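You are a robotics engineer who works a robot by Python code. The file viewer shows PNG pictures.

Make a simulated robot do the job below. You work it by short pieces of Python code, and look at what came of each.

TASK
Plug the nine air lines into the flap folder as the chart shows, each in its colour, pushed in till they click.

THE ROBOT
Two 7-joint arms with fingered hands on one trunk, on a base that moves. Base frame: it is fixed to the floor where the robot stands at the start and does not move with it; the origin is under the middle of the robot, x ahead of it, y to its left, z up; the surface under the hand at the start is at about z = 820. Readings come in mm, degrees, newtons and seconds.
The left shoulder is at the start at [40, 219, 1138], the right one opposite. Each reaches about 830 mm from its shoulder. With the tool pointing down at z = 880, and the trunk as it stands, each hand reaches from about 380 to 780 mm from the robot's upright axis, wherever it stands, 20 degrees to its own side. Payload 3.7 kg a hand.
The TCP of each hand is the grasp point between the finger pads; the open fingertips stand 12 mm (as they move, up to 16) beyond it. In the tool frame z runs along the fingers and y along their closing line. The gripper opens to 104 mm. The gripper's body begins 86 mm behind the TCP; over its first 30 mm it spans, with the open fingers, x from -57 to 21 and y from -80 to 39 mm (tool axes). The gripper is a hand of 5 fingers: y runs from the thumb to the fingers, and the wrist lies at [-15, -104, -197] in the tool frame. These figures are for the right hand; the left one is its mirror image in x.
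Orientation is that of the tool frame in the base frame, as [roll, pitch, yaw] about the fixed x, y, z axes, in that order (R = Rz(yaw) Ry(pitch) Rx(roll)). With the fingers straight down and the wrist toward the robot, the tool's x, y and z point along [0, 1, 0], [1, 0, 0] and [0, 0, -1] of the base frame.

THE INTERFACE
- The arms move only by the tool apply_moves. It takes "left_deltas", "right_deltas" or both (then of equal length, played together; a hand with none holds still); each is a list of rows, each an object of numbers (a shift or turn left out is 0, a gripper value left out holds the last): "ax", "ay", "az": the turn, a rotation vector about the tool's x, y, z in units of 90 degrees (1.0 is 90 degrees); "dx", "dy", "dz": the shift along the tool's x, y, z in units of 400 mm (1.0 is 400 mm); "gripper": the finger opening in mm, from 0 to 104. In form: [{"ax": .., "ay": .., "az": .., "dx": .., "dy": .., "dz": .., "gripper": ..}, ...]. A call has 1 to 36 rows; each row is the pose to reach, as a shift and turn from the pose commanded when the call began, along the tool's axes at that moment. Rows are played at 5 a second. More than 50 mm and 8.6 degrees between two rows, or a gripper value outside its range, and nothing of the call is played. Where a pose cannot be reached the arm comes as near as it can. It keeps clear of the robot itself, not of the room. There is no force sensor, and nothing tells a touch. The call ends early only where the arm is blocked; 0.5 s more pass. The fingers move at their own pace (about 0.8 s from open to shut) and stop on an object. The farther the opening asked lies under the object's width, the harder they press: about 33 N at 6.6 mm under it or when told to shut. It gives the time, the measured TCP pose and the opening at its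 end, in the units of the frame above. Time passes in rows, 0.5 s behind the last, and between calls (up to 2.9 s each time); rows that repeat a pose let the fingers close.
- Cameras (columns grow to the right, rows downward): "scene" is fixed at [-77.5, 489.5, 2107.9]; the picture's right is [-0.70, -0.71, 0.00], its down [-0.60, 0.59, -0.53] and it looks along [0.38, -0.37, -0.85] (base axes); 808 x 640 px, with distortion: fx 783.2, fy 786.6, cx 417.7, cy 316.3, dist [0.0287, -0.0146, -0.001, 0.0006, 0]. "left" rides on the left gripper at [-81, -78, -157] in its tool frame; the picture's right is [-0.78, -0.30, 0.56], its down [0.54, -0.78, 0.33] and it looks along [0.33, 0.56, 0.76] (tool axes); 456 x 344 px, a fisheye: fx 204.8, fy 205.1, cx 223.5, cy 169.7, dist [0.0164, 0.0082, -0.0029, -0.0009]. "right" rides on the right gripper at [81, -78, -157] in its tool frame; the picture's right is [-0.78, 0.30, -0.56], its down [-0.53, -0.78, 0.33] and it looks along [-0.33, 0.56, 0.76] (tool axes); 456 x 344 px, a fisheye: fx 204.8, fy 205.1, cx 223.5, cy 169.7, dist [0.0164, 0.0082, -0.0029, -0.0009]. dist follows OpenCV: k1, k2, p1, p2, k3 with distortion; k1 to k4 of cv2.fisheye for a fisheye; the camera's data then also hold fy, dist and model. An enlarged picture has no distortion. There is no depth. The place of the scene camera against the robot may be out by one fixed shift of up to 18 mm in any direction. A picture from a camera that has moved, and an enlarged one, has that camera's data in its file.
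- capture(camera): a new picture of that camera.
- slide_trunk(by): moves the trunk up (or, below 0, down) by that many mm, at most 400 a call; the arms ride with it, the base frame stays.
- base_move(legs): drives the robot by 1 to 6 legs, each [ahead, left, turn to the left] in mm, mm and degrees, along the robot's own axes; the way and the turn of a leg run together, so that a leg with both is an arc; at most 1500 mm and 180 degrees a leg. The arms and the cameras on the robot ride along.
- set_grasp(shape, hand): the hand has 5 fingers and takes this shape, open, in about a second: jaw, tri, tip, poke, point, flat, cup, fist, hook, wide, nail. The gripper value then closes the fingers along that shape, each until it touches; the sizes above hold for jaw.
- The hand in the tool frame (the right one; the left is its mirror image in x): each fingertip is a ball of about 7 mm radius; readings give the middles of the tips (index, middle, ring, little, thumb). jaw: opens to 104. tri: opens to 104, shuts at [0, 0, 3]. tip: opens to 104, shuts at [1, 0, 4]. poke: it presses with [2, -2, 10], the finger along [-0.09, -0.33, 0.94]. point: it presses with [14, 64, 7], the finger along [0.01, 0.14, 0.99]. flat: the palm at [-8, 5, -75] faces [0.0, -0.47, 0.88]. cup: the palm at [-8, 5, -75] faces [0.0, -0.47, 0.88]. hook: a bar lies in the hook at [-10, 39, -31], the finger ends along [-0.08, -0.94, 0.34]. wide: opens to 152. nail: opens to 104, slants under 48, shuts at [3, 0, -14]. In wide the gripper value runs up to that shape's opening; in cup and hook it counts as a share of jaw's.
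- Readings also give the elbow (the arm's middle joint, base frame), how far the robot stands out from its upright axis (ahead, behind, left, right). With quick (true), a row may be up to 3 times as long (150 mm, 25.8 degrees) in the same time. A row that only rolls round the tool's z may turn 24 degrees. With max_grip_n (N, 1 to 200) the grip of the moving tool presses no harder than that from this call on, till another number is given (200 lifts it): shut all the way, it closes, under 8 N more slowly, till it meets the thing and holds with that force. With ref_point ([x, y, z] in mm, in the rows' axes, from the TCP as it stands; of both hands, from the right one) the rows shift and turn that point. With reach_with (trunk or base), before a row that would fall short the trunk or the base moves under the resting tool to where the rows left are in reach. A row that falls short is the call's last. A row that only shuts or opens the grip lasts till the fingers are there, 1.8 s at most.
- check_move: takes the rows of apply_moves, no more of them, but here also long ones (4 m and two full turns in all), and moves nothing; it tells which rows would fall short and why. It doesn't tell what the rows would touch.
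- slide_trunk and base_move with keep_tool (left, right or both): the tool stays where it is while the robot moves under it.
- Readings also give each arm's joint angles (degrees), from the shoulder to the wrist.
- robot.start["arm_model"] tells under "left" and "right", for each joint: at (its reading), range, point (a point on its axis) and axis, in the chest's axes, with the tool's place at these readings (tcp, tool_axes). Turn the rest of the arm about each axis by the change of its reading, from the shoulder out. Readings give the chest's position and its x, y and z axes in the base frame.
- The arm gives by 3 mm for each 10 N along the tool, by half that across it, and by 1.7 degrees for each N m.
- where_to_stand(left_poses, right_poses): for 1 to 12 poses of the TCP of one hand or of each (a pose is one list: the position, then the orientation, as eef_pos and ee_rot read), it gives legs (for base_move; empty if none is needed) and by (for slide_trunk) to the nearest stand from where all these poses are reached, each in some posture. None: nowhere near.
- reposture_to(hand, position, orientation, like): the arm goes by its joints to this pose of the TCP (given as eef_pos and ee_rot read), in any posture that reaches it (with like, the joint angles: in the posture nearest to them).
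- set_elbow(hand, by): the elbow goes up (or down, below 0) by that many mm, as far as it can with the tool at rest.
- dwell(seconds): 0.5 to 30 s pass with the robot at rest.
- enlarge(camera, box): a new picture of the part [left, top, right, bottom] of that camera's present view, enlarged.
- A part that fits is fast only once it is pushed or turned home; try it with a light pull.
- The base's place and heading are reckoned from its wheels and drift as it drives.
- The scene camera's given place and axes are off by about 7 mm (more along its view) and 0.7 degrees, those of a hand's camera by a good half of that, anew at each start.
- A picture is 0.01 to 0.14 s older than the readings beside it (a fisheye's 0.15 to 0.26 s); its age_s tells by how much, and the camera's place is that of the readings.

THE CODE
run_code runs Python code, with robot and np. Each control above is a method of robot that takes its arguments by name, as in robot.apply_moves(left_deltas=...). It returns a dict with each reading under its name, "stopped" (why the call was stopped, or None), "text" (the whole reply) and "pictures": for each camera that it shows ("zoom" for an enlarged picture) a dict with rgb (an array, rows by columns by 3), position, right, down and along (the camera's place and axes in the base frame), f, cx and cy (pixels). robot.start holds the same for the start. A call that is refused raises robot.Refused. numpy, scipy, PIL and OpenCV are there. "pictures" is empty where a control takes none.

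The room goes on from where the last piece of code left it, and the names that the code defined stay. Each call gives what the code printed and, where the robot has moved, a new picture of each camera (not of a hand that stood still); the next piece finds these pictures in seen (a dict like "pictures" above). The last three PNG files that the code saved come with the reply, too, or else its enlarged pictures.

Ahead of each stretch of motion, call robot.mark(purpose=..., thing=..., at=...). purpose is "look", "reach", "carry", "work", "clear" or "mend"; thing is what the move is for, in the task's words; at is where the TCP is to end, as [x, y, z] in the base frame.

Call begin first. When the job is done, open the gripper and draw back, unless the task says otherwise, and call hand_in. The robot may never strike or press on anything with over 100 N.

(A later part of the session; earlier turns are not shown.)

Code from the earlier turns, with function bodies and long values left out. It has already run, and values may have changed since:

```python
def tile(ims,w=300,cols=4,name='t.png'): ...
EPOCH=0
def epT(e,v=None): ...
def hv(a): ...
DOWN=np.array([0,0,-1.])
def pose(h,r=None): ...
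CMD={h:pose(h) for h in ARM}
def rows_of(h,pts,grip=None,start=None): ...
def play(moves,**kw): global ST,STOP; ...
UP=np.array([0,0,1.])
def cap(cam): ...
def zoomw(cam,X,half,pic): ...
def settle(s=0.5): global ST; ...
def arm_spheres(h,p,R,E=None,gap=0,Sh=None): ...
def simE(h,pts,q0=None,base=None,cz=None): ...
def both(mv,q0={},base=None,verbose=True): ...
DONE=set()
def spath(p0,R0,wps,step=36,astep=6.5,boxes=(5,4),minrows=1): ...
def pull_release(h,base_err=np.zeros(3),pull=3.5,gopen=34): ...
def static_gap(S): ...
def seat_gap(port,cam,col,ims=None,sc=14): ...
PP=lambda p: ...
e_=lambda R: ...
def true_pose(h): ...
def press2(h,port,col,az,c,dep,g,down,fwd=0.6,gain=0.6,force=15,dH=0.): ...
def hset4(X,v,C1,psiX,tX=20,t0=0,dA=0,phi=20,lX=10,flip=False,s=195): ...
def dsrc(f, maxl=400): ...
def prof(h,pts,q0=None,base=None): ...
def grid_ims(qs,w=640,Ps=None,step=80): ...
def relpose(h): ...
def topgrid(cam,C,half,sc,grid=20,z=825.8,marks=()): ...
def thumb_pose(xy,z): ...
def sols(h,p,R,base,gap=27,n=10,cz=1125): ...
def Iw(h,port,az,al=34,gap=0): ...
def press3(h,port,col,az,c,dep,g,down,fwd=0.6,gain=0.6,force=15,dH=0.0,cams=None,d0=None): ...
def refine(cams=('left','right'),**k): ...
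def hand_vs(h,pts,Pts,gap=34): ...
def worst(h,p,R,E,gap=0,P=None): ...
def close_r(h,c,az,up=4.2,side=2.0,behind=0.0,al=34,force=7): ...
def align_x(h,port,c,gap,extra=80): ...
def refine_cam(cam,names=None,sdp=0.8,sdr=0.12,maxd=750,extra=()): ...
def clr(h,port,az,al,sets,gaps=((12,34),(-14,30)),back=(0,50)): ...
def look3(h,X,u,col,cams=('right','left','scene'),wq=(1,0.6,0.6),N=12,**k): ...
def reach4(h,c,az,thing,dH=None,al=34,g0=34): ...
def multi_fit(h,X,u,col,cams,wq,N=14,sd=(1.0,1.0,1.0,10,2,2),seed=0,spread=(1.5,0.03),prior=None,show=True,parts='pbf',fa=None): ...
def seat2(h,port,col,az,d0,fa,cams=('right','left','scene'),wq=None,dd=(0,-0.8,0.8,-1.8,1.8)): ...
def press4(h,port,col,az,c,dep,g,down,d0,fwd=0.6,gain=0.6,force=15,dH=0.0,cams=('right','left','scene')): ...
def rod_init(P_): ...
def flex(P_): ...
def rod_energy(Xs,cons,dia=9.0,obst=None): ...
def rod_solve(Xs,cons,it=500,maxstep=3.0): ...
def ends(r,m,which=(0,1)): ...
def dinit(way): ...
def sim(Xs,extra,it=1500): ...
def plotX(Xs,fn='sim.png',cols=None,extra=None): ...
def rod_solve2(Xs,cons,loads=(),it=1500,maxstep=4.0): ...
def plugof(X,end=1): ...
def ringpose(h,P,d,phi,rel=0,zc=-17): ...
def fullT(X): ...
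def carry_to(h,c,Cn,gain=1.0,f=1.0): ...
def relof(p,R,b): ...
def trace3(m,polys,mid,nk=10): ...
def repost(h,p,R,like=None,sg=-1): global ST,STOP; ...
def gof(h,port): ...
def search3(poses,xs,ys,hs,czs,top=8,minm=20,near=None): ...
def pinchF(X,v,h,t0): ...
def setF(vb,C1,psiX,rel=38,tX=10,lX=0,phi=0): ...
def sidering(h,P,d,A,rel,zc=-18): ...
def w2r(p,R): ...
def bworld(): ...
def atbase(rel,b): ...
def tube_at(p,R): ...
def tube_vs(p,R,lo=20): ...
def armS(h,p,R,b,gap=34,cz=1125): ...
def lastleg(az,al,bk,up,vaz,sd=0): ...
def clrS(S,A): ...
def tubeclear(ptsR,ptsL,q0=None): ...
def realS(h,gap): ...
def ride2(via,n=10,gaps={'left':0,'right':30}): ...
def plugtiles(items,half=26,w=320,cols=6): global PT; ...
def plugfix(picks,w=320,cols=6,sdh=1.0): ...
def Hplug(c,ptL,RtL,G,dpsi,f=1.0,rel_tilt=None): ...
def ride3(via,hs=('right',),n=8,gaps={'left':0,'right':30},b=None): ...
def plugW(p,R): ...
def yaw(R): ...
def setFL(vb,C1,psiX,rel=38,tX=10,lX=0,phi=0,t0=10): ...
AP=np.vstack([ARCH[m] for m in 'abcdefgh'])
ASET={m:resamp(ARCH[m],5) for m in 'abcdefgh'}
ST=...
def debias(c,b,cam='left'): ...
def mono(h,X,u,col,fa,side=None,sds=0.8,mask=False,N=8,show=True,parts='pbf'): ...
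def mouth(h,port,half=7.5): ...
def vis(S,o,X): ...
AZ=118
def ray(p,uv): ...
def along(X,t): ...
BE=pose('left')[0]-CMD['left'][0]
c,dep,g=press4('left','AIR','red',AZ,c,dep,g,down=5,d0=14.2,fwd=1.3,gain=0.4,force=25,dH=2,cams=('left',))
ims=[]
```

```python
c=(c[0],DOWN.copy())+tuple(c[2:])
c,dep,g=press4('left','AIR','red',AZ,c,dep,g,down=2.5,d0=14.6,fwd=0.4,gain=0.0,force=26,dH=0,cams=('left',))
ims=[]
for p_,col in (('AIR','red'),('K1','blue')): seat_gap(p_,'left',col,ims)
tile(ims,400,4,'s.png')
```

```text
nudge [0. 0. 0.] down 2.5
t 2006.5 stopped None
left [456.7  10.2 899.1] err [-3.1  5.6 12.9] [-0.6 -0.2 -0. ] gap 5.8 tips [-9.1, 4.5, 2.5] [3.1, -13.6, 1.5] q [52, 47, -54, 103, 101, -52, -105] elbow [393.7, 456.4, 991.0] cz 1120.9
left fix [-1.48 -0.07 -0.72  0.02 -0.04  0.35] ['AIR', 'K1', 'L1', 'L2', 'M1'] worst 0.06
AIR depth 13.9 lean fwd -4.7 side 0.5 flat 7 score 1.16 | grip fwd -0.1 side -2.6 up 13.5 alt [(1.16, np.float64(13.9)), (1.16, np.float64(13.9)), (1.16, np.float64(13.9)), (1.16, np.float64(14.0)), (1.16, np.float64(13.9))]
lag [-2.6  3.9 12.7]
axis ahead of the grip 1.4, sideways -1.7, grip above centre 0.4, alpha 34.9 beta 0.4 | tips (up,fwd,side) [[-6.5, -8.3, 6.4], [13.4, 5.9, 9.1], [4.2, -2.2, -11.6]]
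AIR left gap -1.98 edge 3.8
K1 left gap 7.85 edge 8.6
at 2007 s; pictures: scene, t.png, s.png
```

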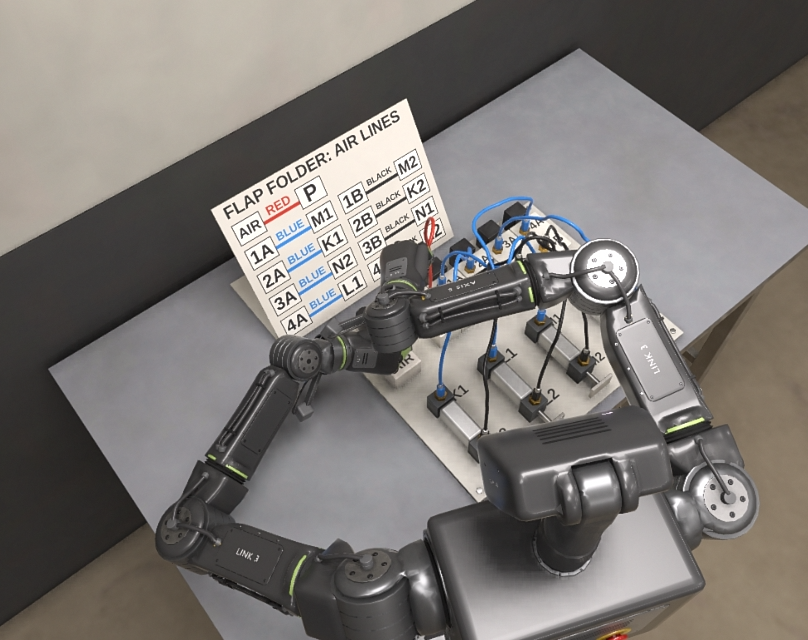

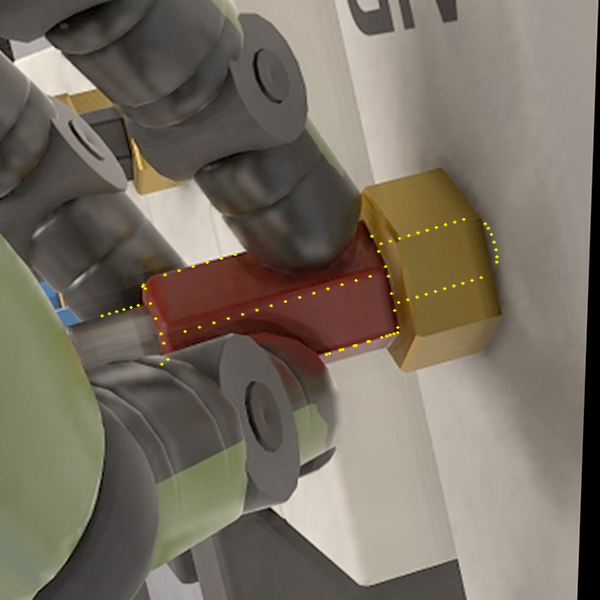

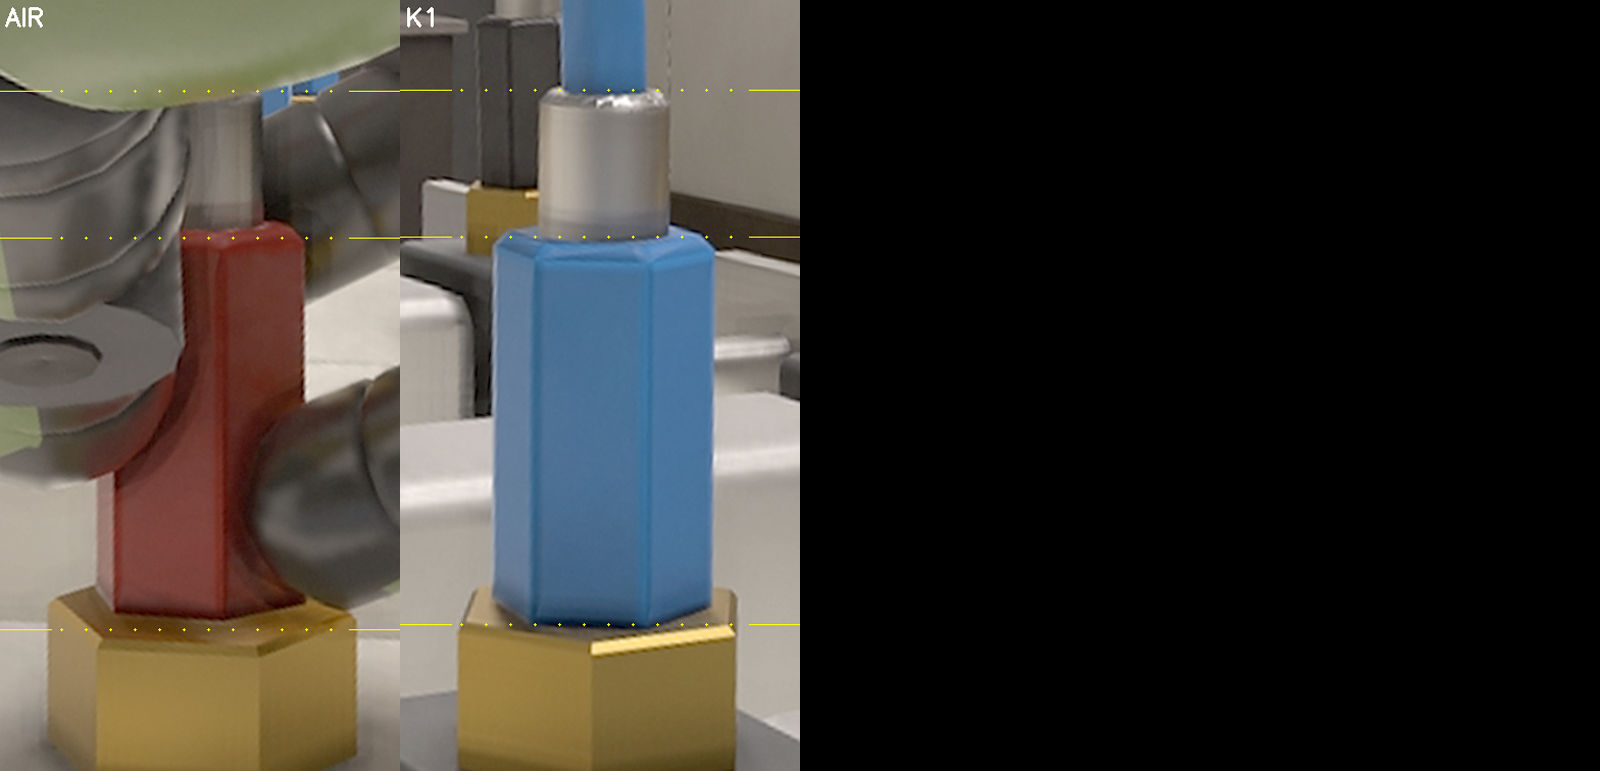

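```python
pc,Rc=CMD['left']; pn=pose('left')[0]-BE
robot.mark(purpose='mend',thing='red line plug in AIR',at=(pn+UP*4.5).tolist())
play({'left':([(0.5*(pc+pn),Rc),(pn-UP*1.0,Rc),(pn,Rc),(pn+UP*4.5,Rc)],[None,None,22,22])})
settle(0.5)
c,dep,g=seat2('left','AIR','red',AZ,14.0,8,cams=('left',))
ims=[]
for p_,col in (('AIR','red'),('K1','blue')): seat_gap(p_,'left',col,ims)
tile(ims,400,4,'s.png')
```

```text
t 2008.9 stopped None
left [456.7  10.7 902.6] err [-0.5  2.2 -0.8] [0.1 0.  0.1] gap 21.7 tips [-9.4, 18.0, 4.2] [0.1, -18.7, 2.5] q [53, 47, -54, 104, 101, -53, -104] elbow [390.9, 456.1, 992.2] cz 1120.7
left fix [-2.13  0.18 -0.17  0.04 -0.06  0.3 ] ['AIR', 'K1', 'L1', 'L2', 'M1'] worst 0.09
AIR depth 14.2 lean fwd -2.4 side 0.9 flat 14 score 1.09 | grip fwd 0.4 side -2.8 up 16.9 alt [(1.09, np.float64(14.2)), (1.09, np.float64(14.2)), (1.09, np.float64(14.2)), (1.09, np.float64(14.2)), (1.09, np.float64(14.2))]
lag [-0.1  0.6 -1.1]
axis ahead of the grip 0.7, sideways -2.5, grip above centre 4.2, alpha 37.8 beta 0.1 | tips (up,fwd,side) [[-3.7, -6.7, 20.7], [11.0, 4.3, 20.5], [4.9, -2.2, -15.9]]
AIR left gap -1.41 edge 6.0
K1 left gap 7.76 edge 11.2
at 2009 s; pictures: scene, left, t.png, s.png
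```

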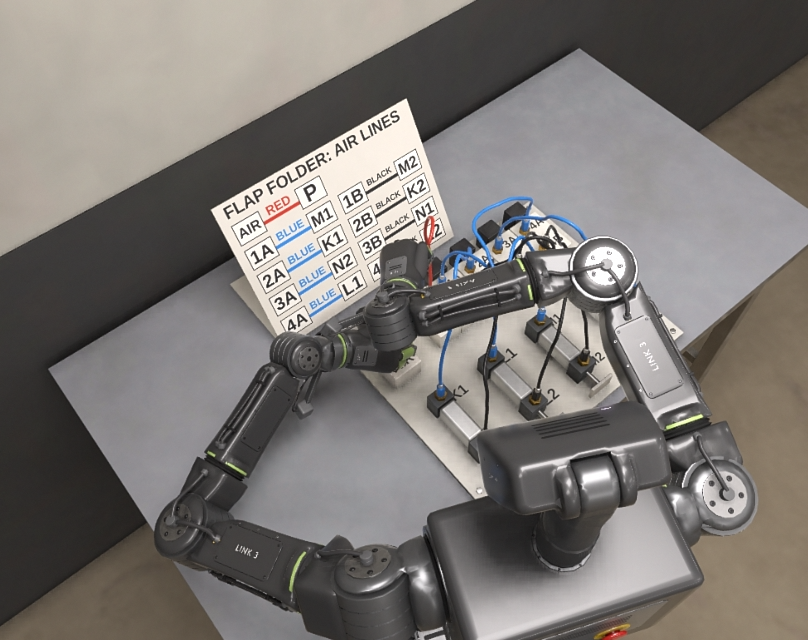

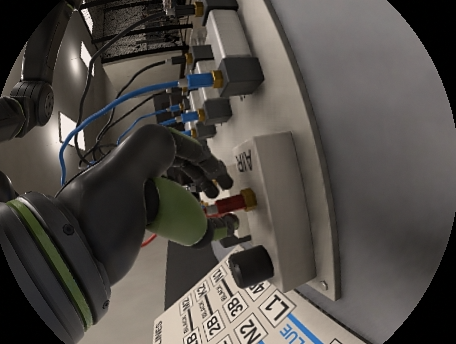

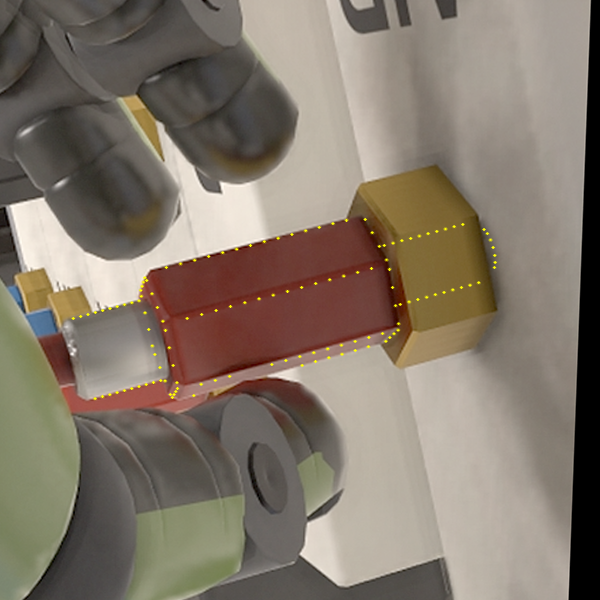

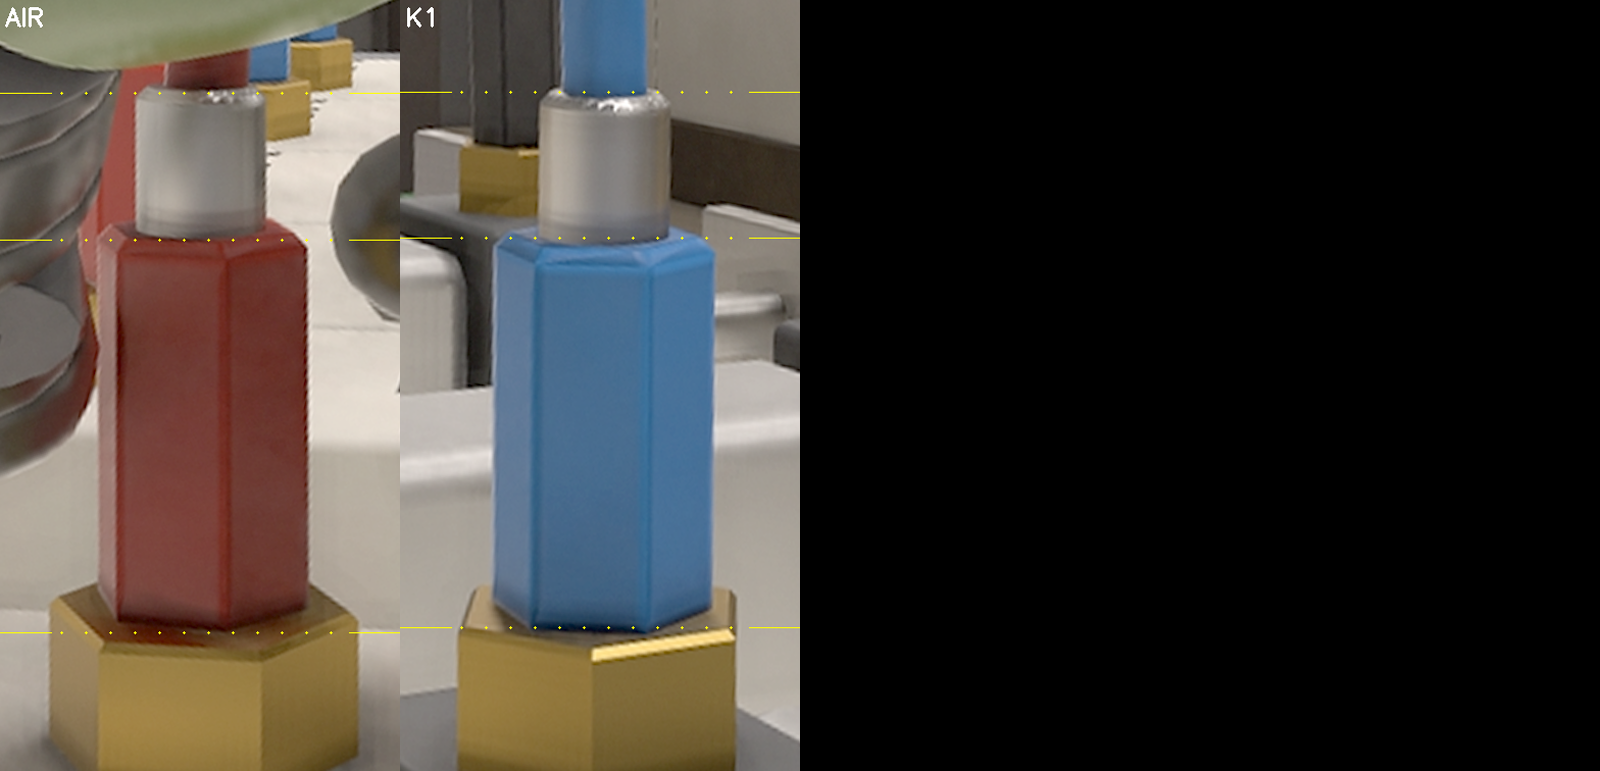

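```python
pc,Rc=CMD['left']; Re,_=epT(EPOCH)
S_=np.cross(UP,-hv(AZ))
robot.mark(purpose='work',thing='press the plug home in AIR',at=(pc-UP*10).tolist())
p1=pc+Re.T@S_*0.6
play({'left':([(pc,Rc)],[0])},max_grip_n=12)
c=(c[0],DOWN.copy())+tuple(c[2:])
c,dep,g=press4('left','AIR','red',AZ,c,dep,g,down=10.5,d0=14.6,fwd=2.6,gain=0.0,force=24,dH=0,cams=('left',))
ims=[]
for p_,col in (('AIR','red'),('K1','blue')): seat_gap(p_,'left',col,ims)
tile(ims,400,4,'s.png')
```

```text
t 2010.5 stopped None
left [456.8  10.7 902.3] err [-0.4  2.2 -1.1] [ 0.2  0.1 -0. ] gap 8.3 tips [-8.5, 8.8, 4.4] [0.3, -15.4, 3.3] q [53, 47, -54, 104, 101, -53, -104] elbow [390.3, 455.8, 994.2] cz 1120.7
nudge [0. 0. 0.] down 10.5
t 2011.8 stopped None
left [457.7  12.1 900.2] err [-0.7  5.9  7.3] [-0.4 -0.2 -0. ] gap 5.7 tips [-6.3, 7.0, 2.5] [2.1, -14.3, 3.6] q [52, 47, -54, 103, 101, -52, -104] elbow [393.4, 455.7, 991.0] cz 1120.7
left fix [-3.03 -0.47  0.3  -0.03  0.04  0.31] ['AIR', 'K1', 'L1', 'L2', 'M1'] worst 0.05
AIR depth 13.8 lean fwd -0.6 side -0.2 flat 14 score 0.95 | grip fwd -0.1 side -2.5 up 14.1 alt [(0.95, np.float64(13.8)), (0.95, np.float64(13.8)), (0.95, np.float64(13.8)), (0.95, np.float64(13.8)), (0.95, np.float64(13.8))]
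lag [-0.2  4.2  7.1]
axis ahead of the grip 0.4, sideways -2.7, grip above centre 0.9, alpha 39.2 beta 1.3 | tips (up,fwd,side) [[-3.5, -6.0, 9.9], [8.7, 6.7, 10.8], [2.8, 0.1, -11.2]]
AIR left gap -1.51 edge 2.9
K1 left gap 7.74 edge 10.0
at 2012 s; pictures: scene, left, t.png, s.png
```

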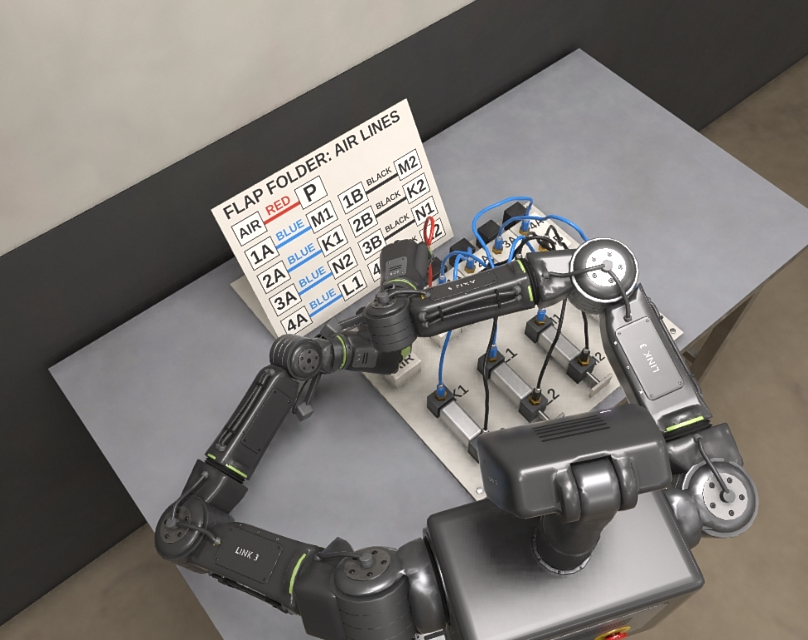

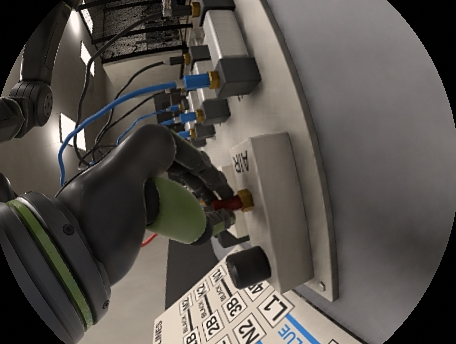

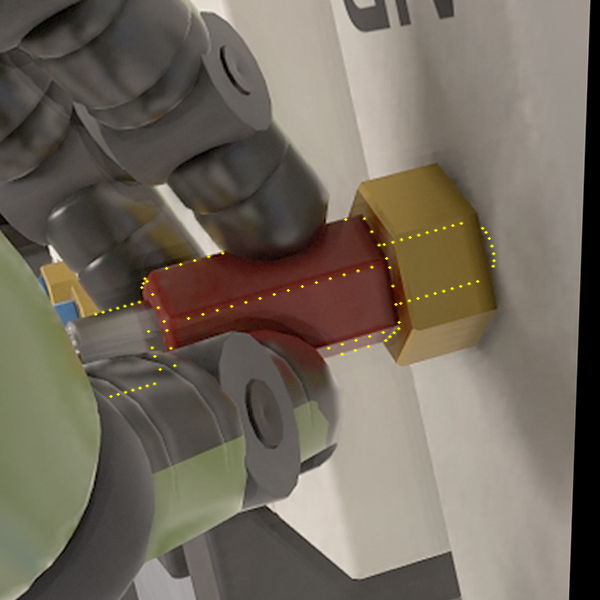

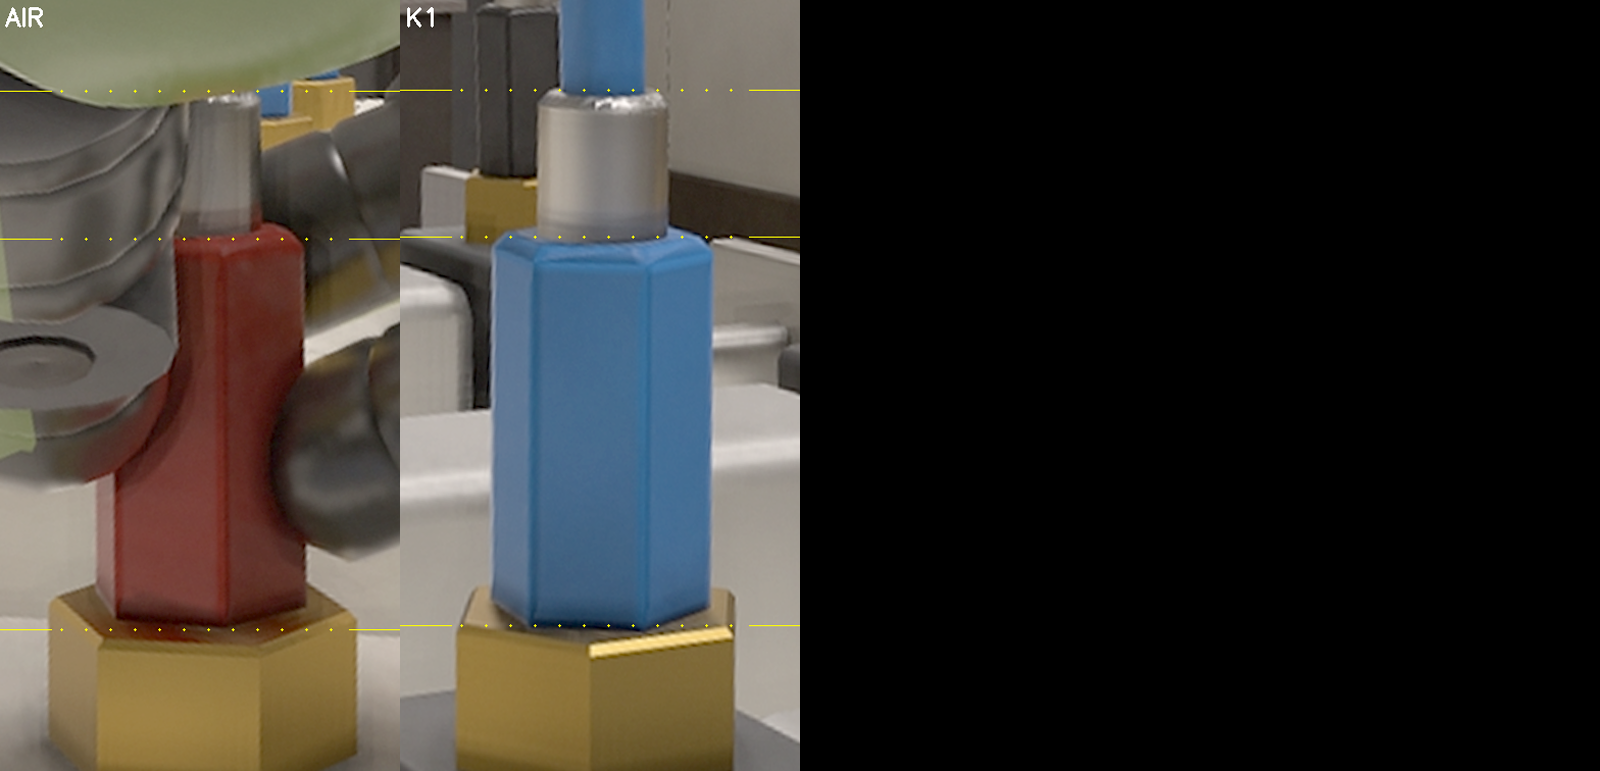

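```python
c=(c[0],DOWN.copy())+tuple(c[2:])
c,dep,g=press4('left','AIR','red',AZ,c,dep,g,down=3.5,d0=14.3,fwd=0.7,gain=0.0,force=26,dH=0,cams=('left',))
ims=[]
for p_,col in (('AIR','red'),('K1','blue')): seat_gap(p_,'left',col,ims)
tile(ims,400,4,'s.png')
```

```text
nudge [0. 0. 0.] down 3.5
t 2013.2 stopped None
left [457.4  10.  900.7] err [-1.3  4.4 11.3] [-0.7 -0.3  0.2] gap 4.4 tips [-7.0, 5.7, 3.7] [1.5, -14.0, 2.8] q [52, 47, -54, 103, 101, -52, -104] elbow [390.5, 457.1, 991.2] cz 1120.2
left fix [-2.73  0.9  -0.09  0.04  0.08  0.35] ['AIR', 'K1', 'K2', 'L1', 'L2', 'M1'] worst 0.08
AIR depth 15.0 lean fwd -7.4 side 2.2 flat 8 score 0.98 | grip fwd 0.8 side -3.2 up 15.2 alt [(0.98, np.float64(15.0)), (0.98, np.float64(15.0)), (0.98, np.float64(15.0)), (0.97, np.float64(15.0)), (0.96, np.float64(14.4))]
lag [-0.8  2.6 11.4]
axis ahead of the grip 1.7, sideways -1.6, grip above centre 3.3, alpha 32.1 beta -1.3 | tips (up,fwd,side) [[-3.2, -7.4, 8.6], [8.8, 1.5, 9.5], [4.5, -2.4, -12.1]]
AIR left gap 7.85 edge 4.7
K1 left gap 7.74 edge 10.3
at 2014 s; pictures: scene, t.png, s.png
```

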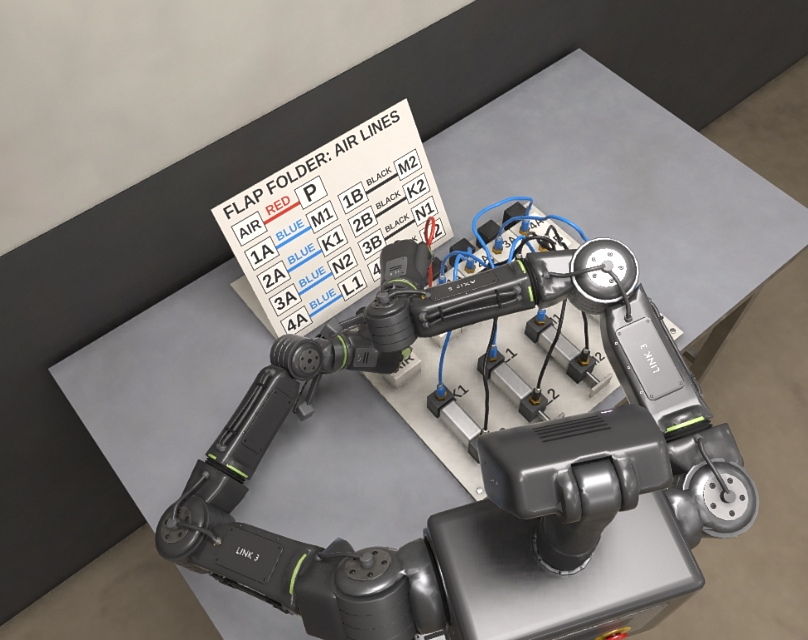

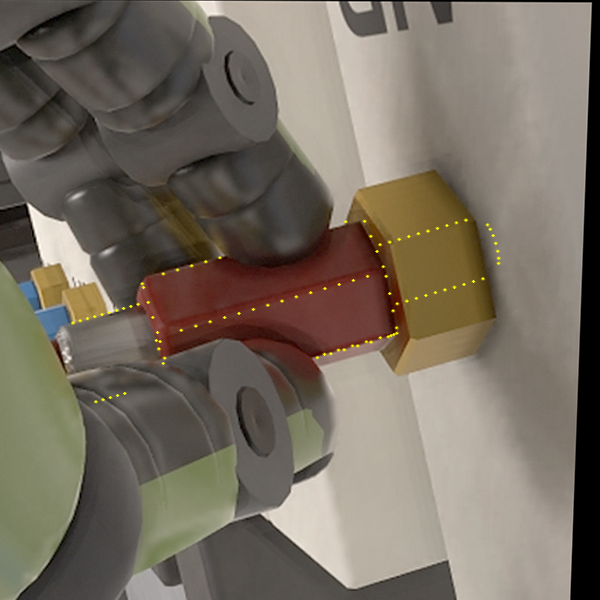

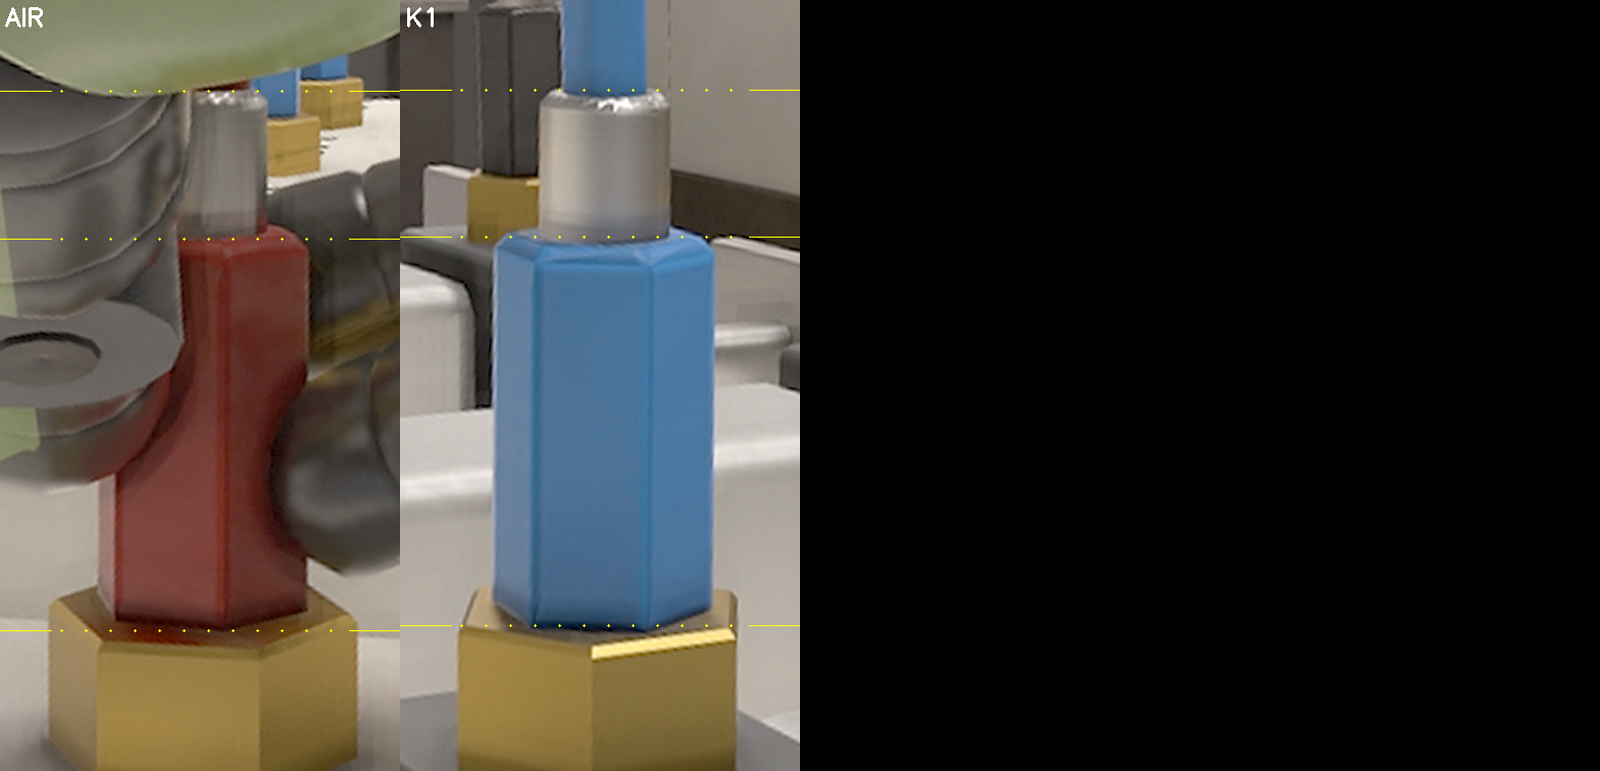

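```python
pull_release('left',BE,pull=5.5,gopen=34); settle(0.5)
refine(('left',))
ims=[]
for p_,col in (('AIR','red'),('K1','blue'),('L1','blue'),('K2','black')): seat_gap(p_,'left',col,ims)
tile(ims,400,4,'s.png')
```

```text
t 2015.5 stopped None
left [458.6   9.9 904.2] err [0.7 1.7 1.4] [-0.  0. -0.] gap 35.0 tips [-9.3, 25.7, 4.8] [0.1, -26.8, 3.3] q [53, 47, -54, 103, 101, -53, -104] elbow [395.3, 457.3, 990.9] cz 1121.2
left fix [-1.86  0.33 -0.56  0.07 -0.01  0.35] ['AIR', 'L1'] worst 0.03
AIR left gap -1.15 edge 3.7
K1 left gap 7.86 edge 6.5
L1 left gap 7.75 edge 9.8
K2 left gap 7.54 edge 9.1
at 2016 s; pictures: scene, left, s.png
```

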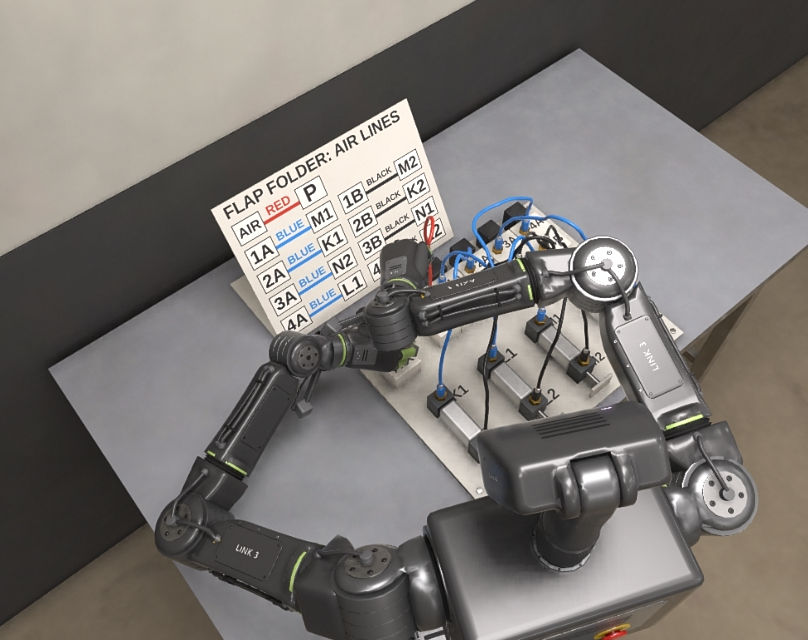

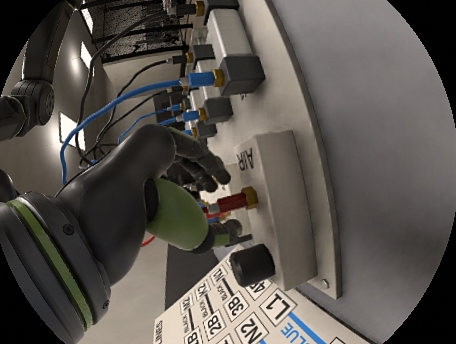

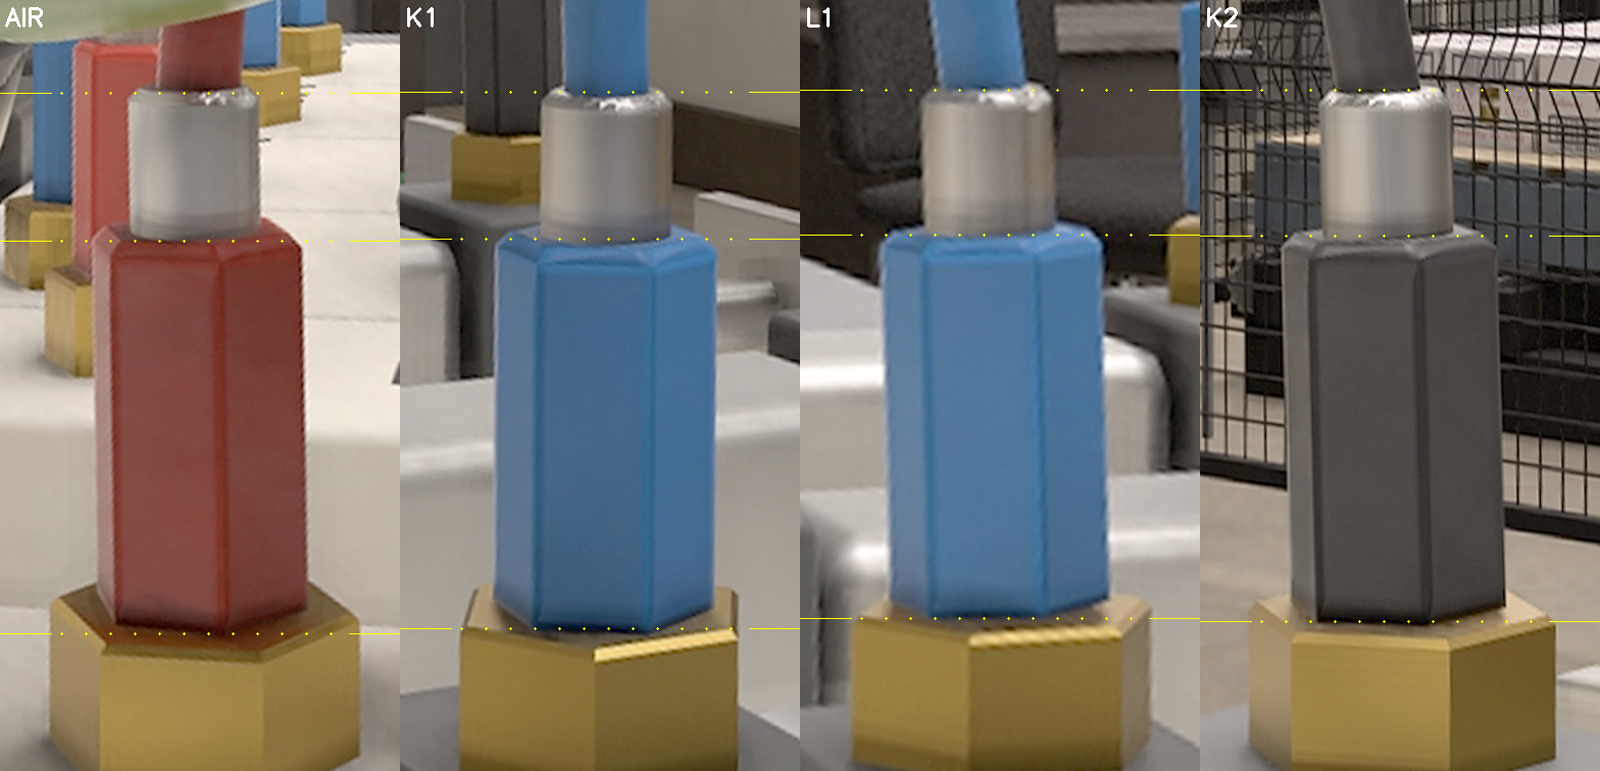

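```python
DONE.add('AIR'); print(sorted(DONE))
dsrc(spath); dsrc(static_gap); dsrc(play)
pt,Rt=true_pose('left'); print(pt.round(1),Rt.round(2))
pr_,Rr=true_pose('right'); print(pr_.round(1),Rr.round(2))
print({k:np.round(PP(k),1).tolist() for k in ('AIR','P','1A','2A','3A','4A','1B','2B','3B','4B','K1','K2','L1','L2','M1','M2','N1','N2')})
```

```text
['1A', '1B', '2A', '2B', '3A', '3B', '4A', '4B', 'AIR', 'K1', 'K2', 'L1', 'L2', 'M1', 'M2', 'N1', 'N2', 'P']
spath (p0, R0, wps, step=36, astep=6.5, boxes=(5, 4), minrows=1)
  np .array p0 float ()/2 R0 t2 l1 path ('p0', 'R0') ('wps', 'step') 10 / astep 10 / False ('ease',) ()/6 + ->fine; len fine ()/1 1 - 10 / ->tot;
  max int np .ceil tot ()/1 ()/1 1 ()/2 ->n; np .ones n ()/1 ->v;
  boxes get_iter for_iter ->b; np .convolve v np .ones b ()/1 ()/2 ->v; jump_backward end_for
  np .cumsum v ()/1 v .sum ()/0 / len fine ()/1 1 - * ->u; np .array fine get_iter f swap l0 swap get_iter for_iter ->('f', 'f'); 0 [] list_append jump_backward end_for swap ->f; ()/1 ->P; Slerp np .arange len fine ()/1 ()/1 Rot .from_matrix fine get_iter f swap l0 swap get_iter for_iter ->('f', 'f'); 1 [] list_append jump_backward end_for swap ->f; ()/1 ()/2 ->fr;
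  u get_iter t k swap l0 swap get_iter for_iter ->t; np .array range 3 ()/1 get_iter k swap l0 swap get_iter for_iter ->k; np .interp t np .arange len fine ()/1 ()/1 P None None s2 k t2 [] ()/3 list_append jump_backward end_for swap ->k; ()/1 fr min t len fine ()/1 1 - ()/2 ()/1 .as_matrix ()/0 t2 list_append jump_backward end_for swap ->k; ->t; RET
  swap
  swap ->f; reraise
  swap
  swap ->f; reraise
  swap
  swap ->k; reraise
  swap
  swap ->k; ->t; reraise
static_gap (S)
  np .array 540 35.0 l2 ()/1 ->k; np .hypot np .maximum np .linalg .norm S None None s2 None 2 s2 t2 [] k - 1 ('axis',) ()/2 20 - 0 ()/2 np .maximum S None None s2 2 t2 [] 907 - 0 ()/2 ()/2 S None None s2 3 t2 [] - ->gk;
  637 S None None s2 1 t2 [] 150 - 0.11325301204819277 * + ->xb; np .array l0 (-264, 0, 140) list_extend ()/1 np .hypot 264 140 ()/2 / ->('n', 'S'); None None s2 0 t2 [] xb - n 0 [] * S None None s2 2 t2 [] 823 - n 2 [] * + ->dch;
  np .hypot np .hypot np .maximum dch 0 ()/2 np .maximum S None None s2 2 t2 [] 1090 - 0 ()/2 0.8 * ()/2 np .maximum np .abs S None None s2 1 t2 [] 57 + ()/1 212 - 0 ()/2 ()/2 S None None s2 3 t2 [] - ->gc;
  min gk .min ()/0 gc .min ()/0 ()/2 RET
play (moves, **kw)
  max <code> make_function moves .values ()/0 get_iter ()/0 ()/1 ->n; m0 ->mv;
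  moves .items ()/0 get_iter for_iter unpack_sequenc ->h; unpack_sequenc ->('pts', 'g');
  hasattr g '__len__' ()/2 to_bool pop_jump_if_fa list g ()/1 jump_forward g l1 len pts ()/1 * ->g;
  list pts ()/1 pts -1 [] l1 n len pts ()/1 - * + ('g', 'g') -1 [] l1 n len g ()/1 - * + t2 ('mv', 'h') store_subscr jump_backward
  end_for
  int np .ceil n 36 / ()/1 ()/1 ->nch; int np .ceil ('n', 'nch') / ()/1 ()/1 ->per;
  range 0 ('n', 'per') ()/3 get_iter for_iter ->i;
  robot .apply_moves () m0 mv .items ()/0 get_iter h v swap m0 swap get_iter for_iter unpack_sequenc ->('h', 'v'); h '_deltas' + rows_of ('h', 'v') 0 [] ('i', 'i') per + binary_slice v 1 [] ('i', 'i') per + binary_slice ()/3 map_add jump_backward end_for swap ->v; ->h; dict_merge kw dict_merge ()/1 ->r;
  r ->ST; STOP 1 += ->STOP;
  mv .items ()/0 get_iter for_iter unpack_sequenc ->('h', 'v'); v 0 [] ('i', 'i') per + binary_slice -1 [] CMD h store_subscr jump_backward end_for
  mv get_iter h swap l0 swap get_iter for_iter ->h; np .linalg .norm pose h ()/1 0 [] CMD h [] 0 [] - ()/1 TOL bool(>) pop_jump_if_tr jump_backward h list_append jump_backward end_for ->bad; ->h;
  r 'stopped' [] to_bool pop_jump_if_tr bad to_bool pop_jump_if_tr jump_backward
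  print '!!' r 'text' [] ()/2 brief ('r', 'mv') ()/2
  mv get_iter for_iter ->h; pose h ()/1 CMD h store_subscr jump_backward end_for
  RuntimeError 'move stopped' ()/1 raise_varargs
  end_for
  brief r mv ()/2 r RET
  swap
  swap ->v; ->h; reraise
  swap
  swap ->h; reraise
[459.3  33.4 905. ] [[ 0.3  -0.88  0.37]
 [-0.57 -0.48 -0.67]
 [ 0.76 -0.02 -0.65]]
[ 459.9  -23.5 1051.3] [[ 0.62  0.78  0.06]
 [ 0.69 -0.5  -0.53]
 [-0.39  0.37 -0.85]]
{'AIR': [462.4, 32.2, 884.1], 'P': [477.3, -82.5, 884.1], '1A': [488.3, -127.7, 884.1], '2A': [481.9, -199.4, 884.1], '3A': [475.5, -271.1, 884.1], '4A': [469.1, -342.8, 884.1], '1B': [433.5, -122.8, 884.1], '2B': [427.1, -194.5, 884.1], '3B': [420.7, -266.2, 884.1], '4B': [414.3, -338.0, 884.1], 'K1': [332.0, 33.8, 884.1], 'K2': [222.5, 43.6, 884.1], 'L1': [321.4, -85.7, 884.1], 'L2': [211.8, -75.9, 884.1], 'M1': [310.7, -205.2, 884.1], 'M2': [201.2, -195.5, 884.1], 'N1': [300.1, -324.8, 884.1], 'N2': [190.5, -315.0, 884.1]}
at 2016 s; pictures: none, as the robot has not moved
```

```python
pc,Rc=CMD['left']; Re,te=epT(EPOCH)
B=Re.T@hv(AZ)
wps=[(pc+B*45+UP*14,Rc),(pc+B*150+UP*70,Rc)]
ptsL=spath(pc,Rc,wps,step=36)
both({'left':ptsL})
O=simE('left',ptsL,None,None)
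gs=[]
for (p,R),o in zip(ptsL,O):
    S=arm_spheres('left',p,R,o[1],40)
    gs.append(round(float(static_gap(S))))
print(gs)
print(robot.check_move(left_deltas=rows_of('left',ptsL,[34]*len(ptsL)))['text'])
```

```text
left 12 rows; min margin 14 end 14 jump 6 q [27, 69, -20, 130, 112, -58, -99] elbow [ 331.  581. 1024.]
  arms gap 32 at row 2 spheres [23, 25] end 55
[30, 32, 35, 44, 60, 81, 104, 125, 141, 150, 155, 156]
every row is in reach
left fingertips at the last pose, as now bent (base frame): [[368.0, 135.0, 962.0], [372.0, 125.0, 975.0], [383.0, 170.0, 1028.0], [384.0, 168.0, 1041.0], [414.0, 153.0, 971.0]]
at 2016 s; pictures: scene
```

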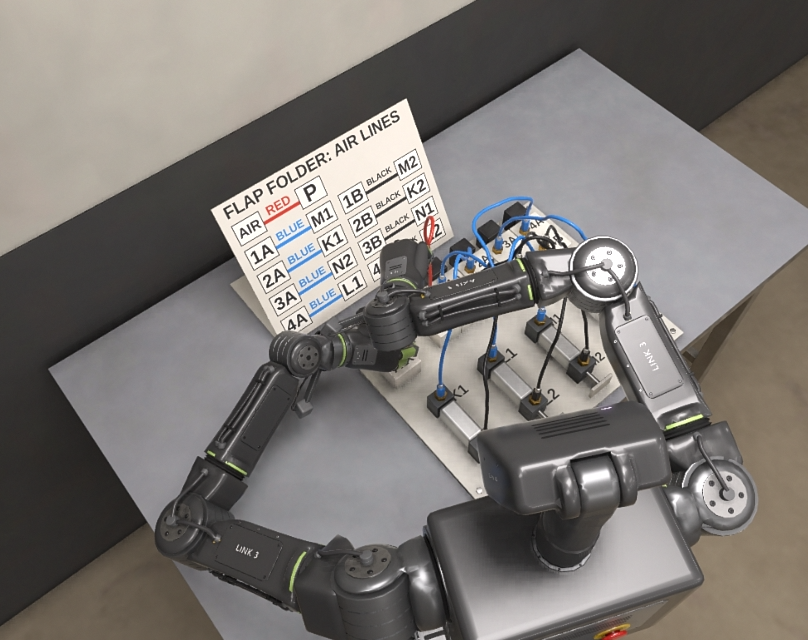

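```python
wps=[(pc+B*45+UP*12,Rc),(pc+Re.T@np.array([-40,145,60.]),Rc)]
ptsL=spath(pc,Rc,wps,step=36)
both({'left':ptsL})
O=simE('left',ptsL,None,None)
gs=[round(float(static_gap(arm_spheres('left',p,R,o[1],60)))) for (p,R),o in zip(ptsL,O)]; print(gs)
assert min(gs)>20
gr=[34 if np.linalg.norm(p-pc)<40 else 70 for p,R in ptsL]
robot.mark(purpose='clear',thing='red line plug in AIR',at=ptsL[-1][0].tolist())
play({'left':(ptsL,gr)},max_grip_n=200); settle(0.5)
refine(('left','right','scene'))
ims=[]
for cam in ('left','right','scene'):
    r=zoomw(cam,np.array([480,-50,1020.]),190,cap(cam))
    if r[1] is not None: ims.append(r[1]['rgb'])
tile(ims,640,3,'s.png')
```

```text
left 12 rows; min margin 21 end 21 jump 6 q [27, 70, -21, 123, 116, -59, -107] elbow [ 329.  585. 1029.]
  arms gap 32 at row 2 spheres [23, 25] end 58
[21, 23, 28, 37, 52, 71, 93, 113, 127, 135, 140, 141]
t 2018.9 stopped None
left [419.3 155.8 962.6] err [-1.   1.9 -0.2] [0.1 0.  0.1] gap 68.5 tips [-8.8, 42.0, 3.7] [-0.2, -43.3, 3.4] q [42, 78, -40, 123, 124, -52, -113] elbow [326.5, 593.5, 1073.5] cz 1121.1
left fix [-3.62 -0.04 -1.27  0.03 -0.02  0.26] ['AIR', 'K2', 'L2', '1B'] worst 0.08
right fix [-3.32 -2.37  0.8   0.08  0.04  0.37] ['AIR', 'P', 'L1', '1B', '2A', 'M1', '3A'] worst 0.1
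scene no ports; last fix kept
at 2019 s; pictures: scene, left, s.png
```

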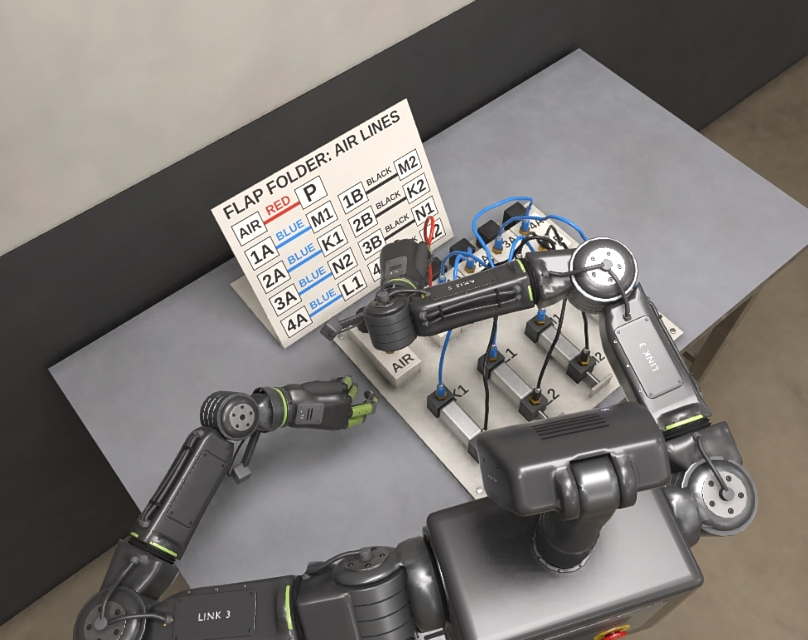

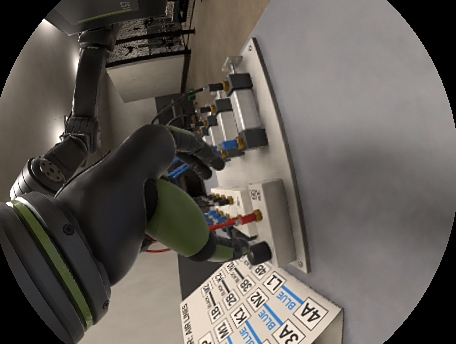

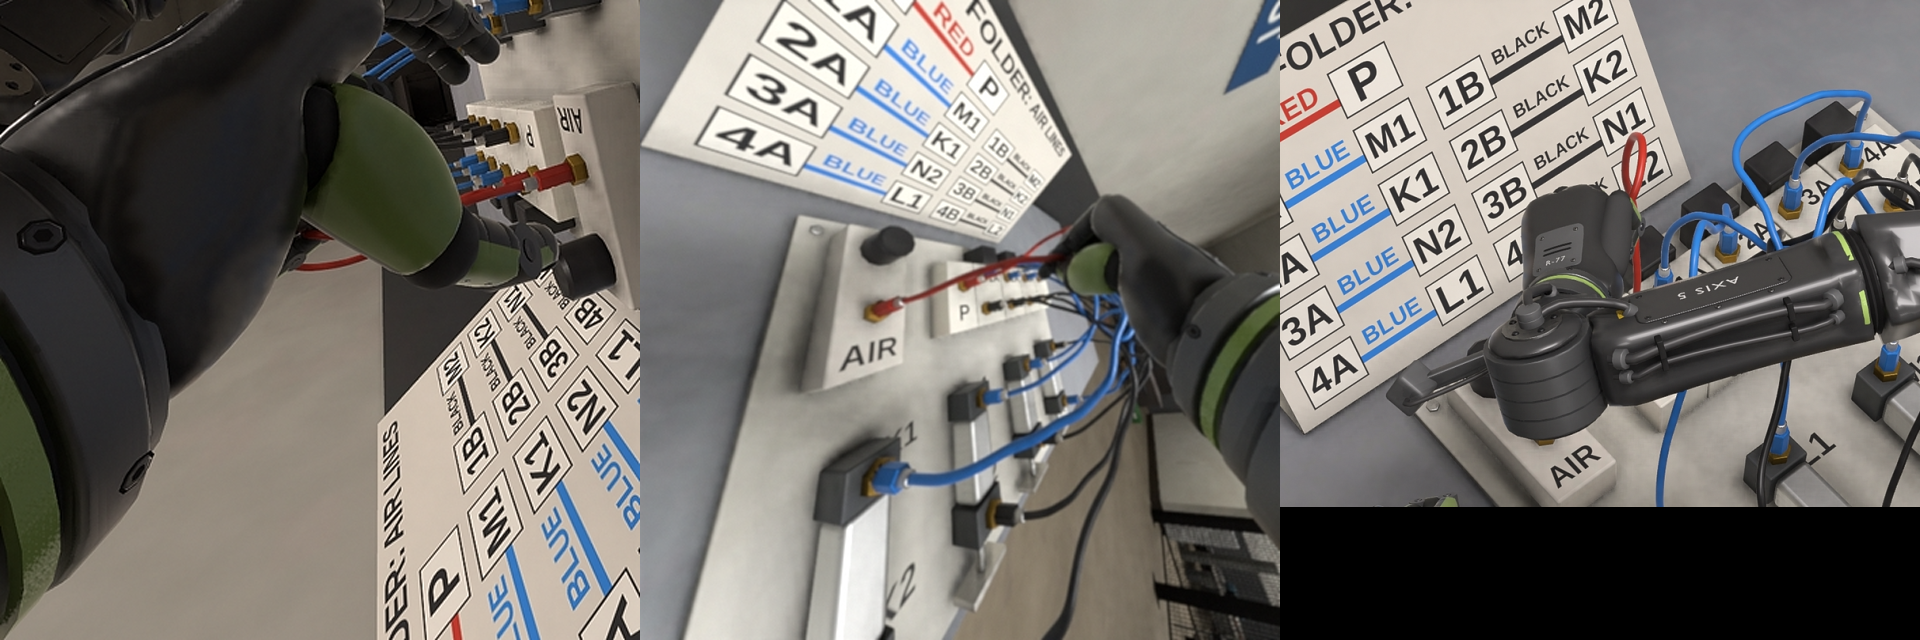

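```python
pr_,Rr=true_pose('right')
ims=[]
for cam,X,w in (('right',pr_,70),('scene',pr_+np.array([20,-40,40]),110),('left',pr_+np.array([20,-40,40]),130)):
    r=zoomw(cam,X,w,cap(cam))
    if r[1] is not None: ims.append(r[1]['rgb'])
tile(ims,640,3,'s.png')
print(ST['right_fingertips'])
print(ST['right_joints'] if 'right_joints' in ST else [k for k in ST])
print(ASET.keys() if hasattr(ASET,'keys') else type(ASET), AP.shape if hasattr(AP,'shape') else type(AP))
```

```text
[[3.5, -11.3, -3.0], [-8.7, -1.6, -58.1], [-24.3, -3.9, -66.3], [-37.1, -5.9, -71.0], [-5.6, 8.1, -3.4]]
['stopped', 'text', 'time', 'left_eef_pos', 'left_ee_rot', 'left_finger_gap', 'left_shape', 'left_fingertips', 'left_joint angles', 'left_elbow', 'right_eef_pos', 'right_ee_rot', 'right_finger_gap', 'right_shape', 'right_fingertips', 'right_joint angles', 'right_elbow', 'trunk travel left (down, up)', 'robot x, y, heading', 'stands out', 'chest position', 'chest axes', 'pictures']
dict_keys(['a', 'b', 'c', 'd', 'e', 'f', 'g', 'h']) (477, 3)
at 2019 s; pictures: s.png
```

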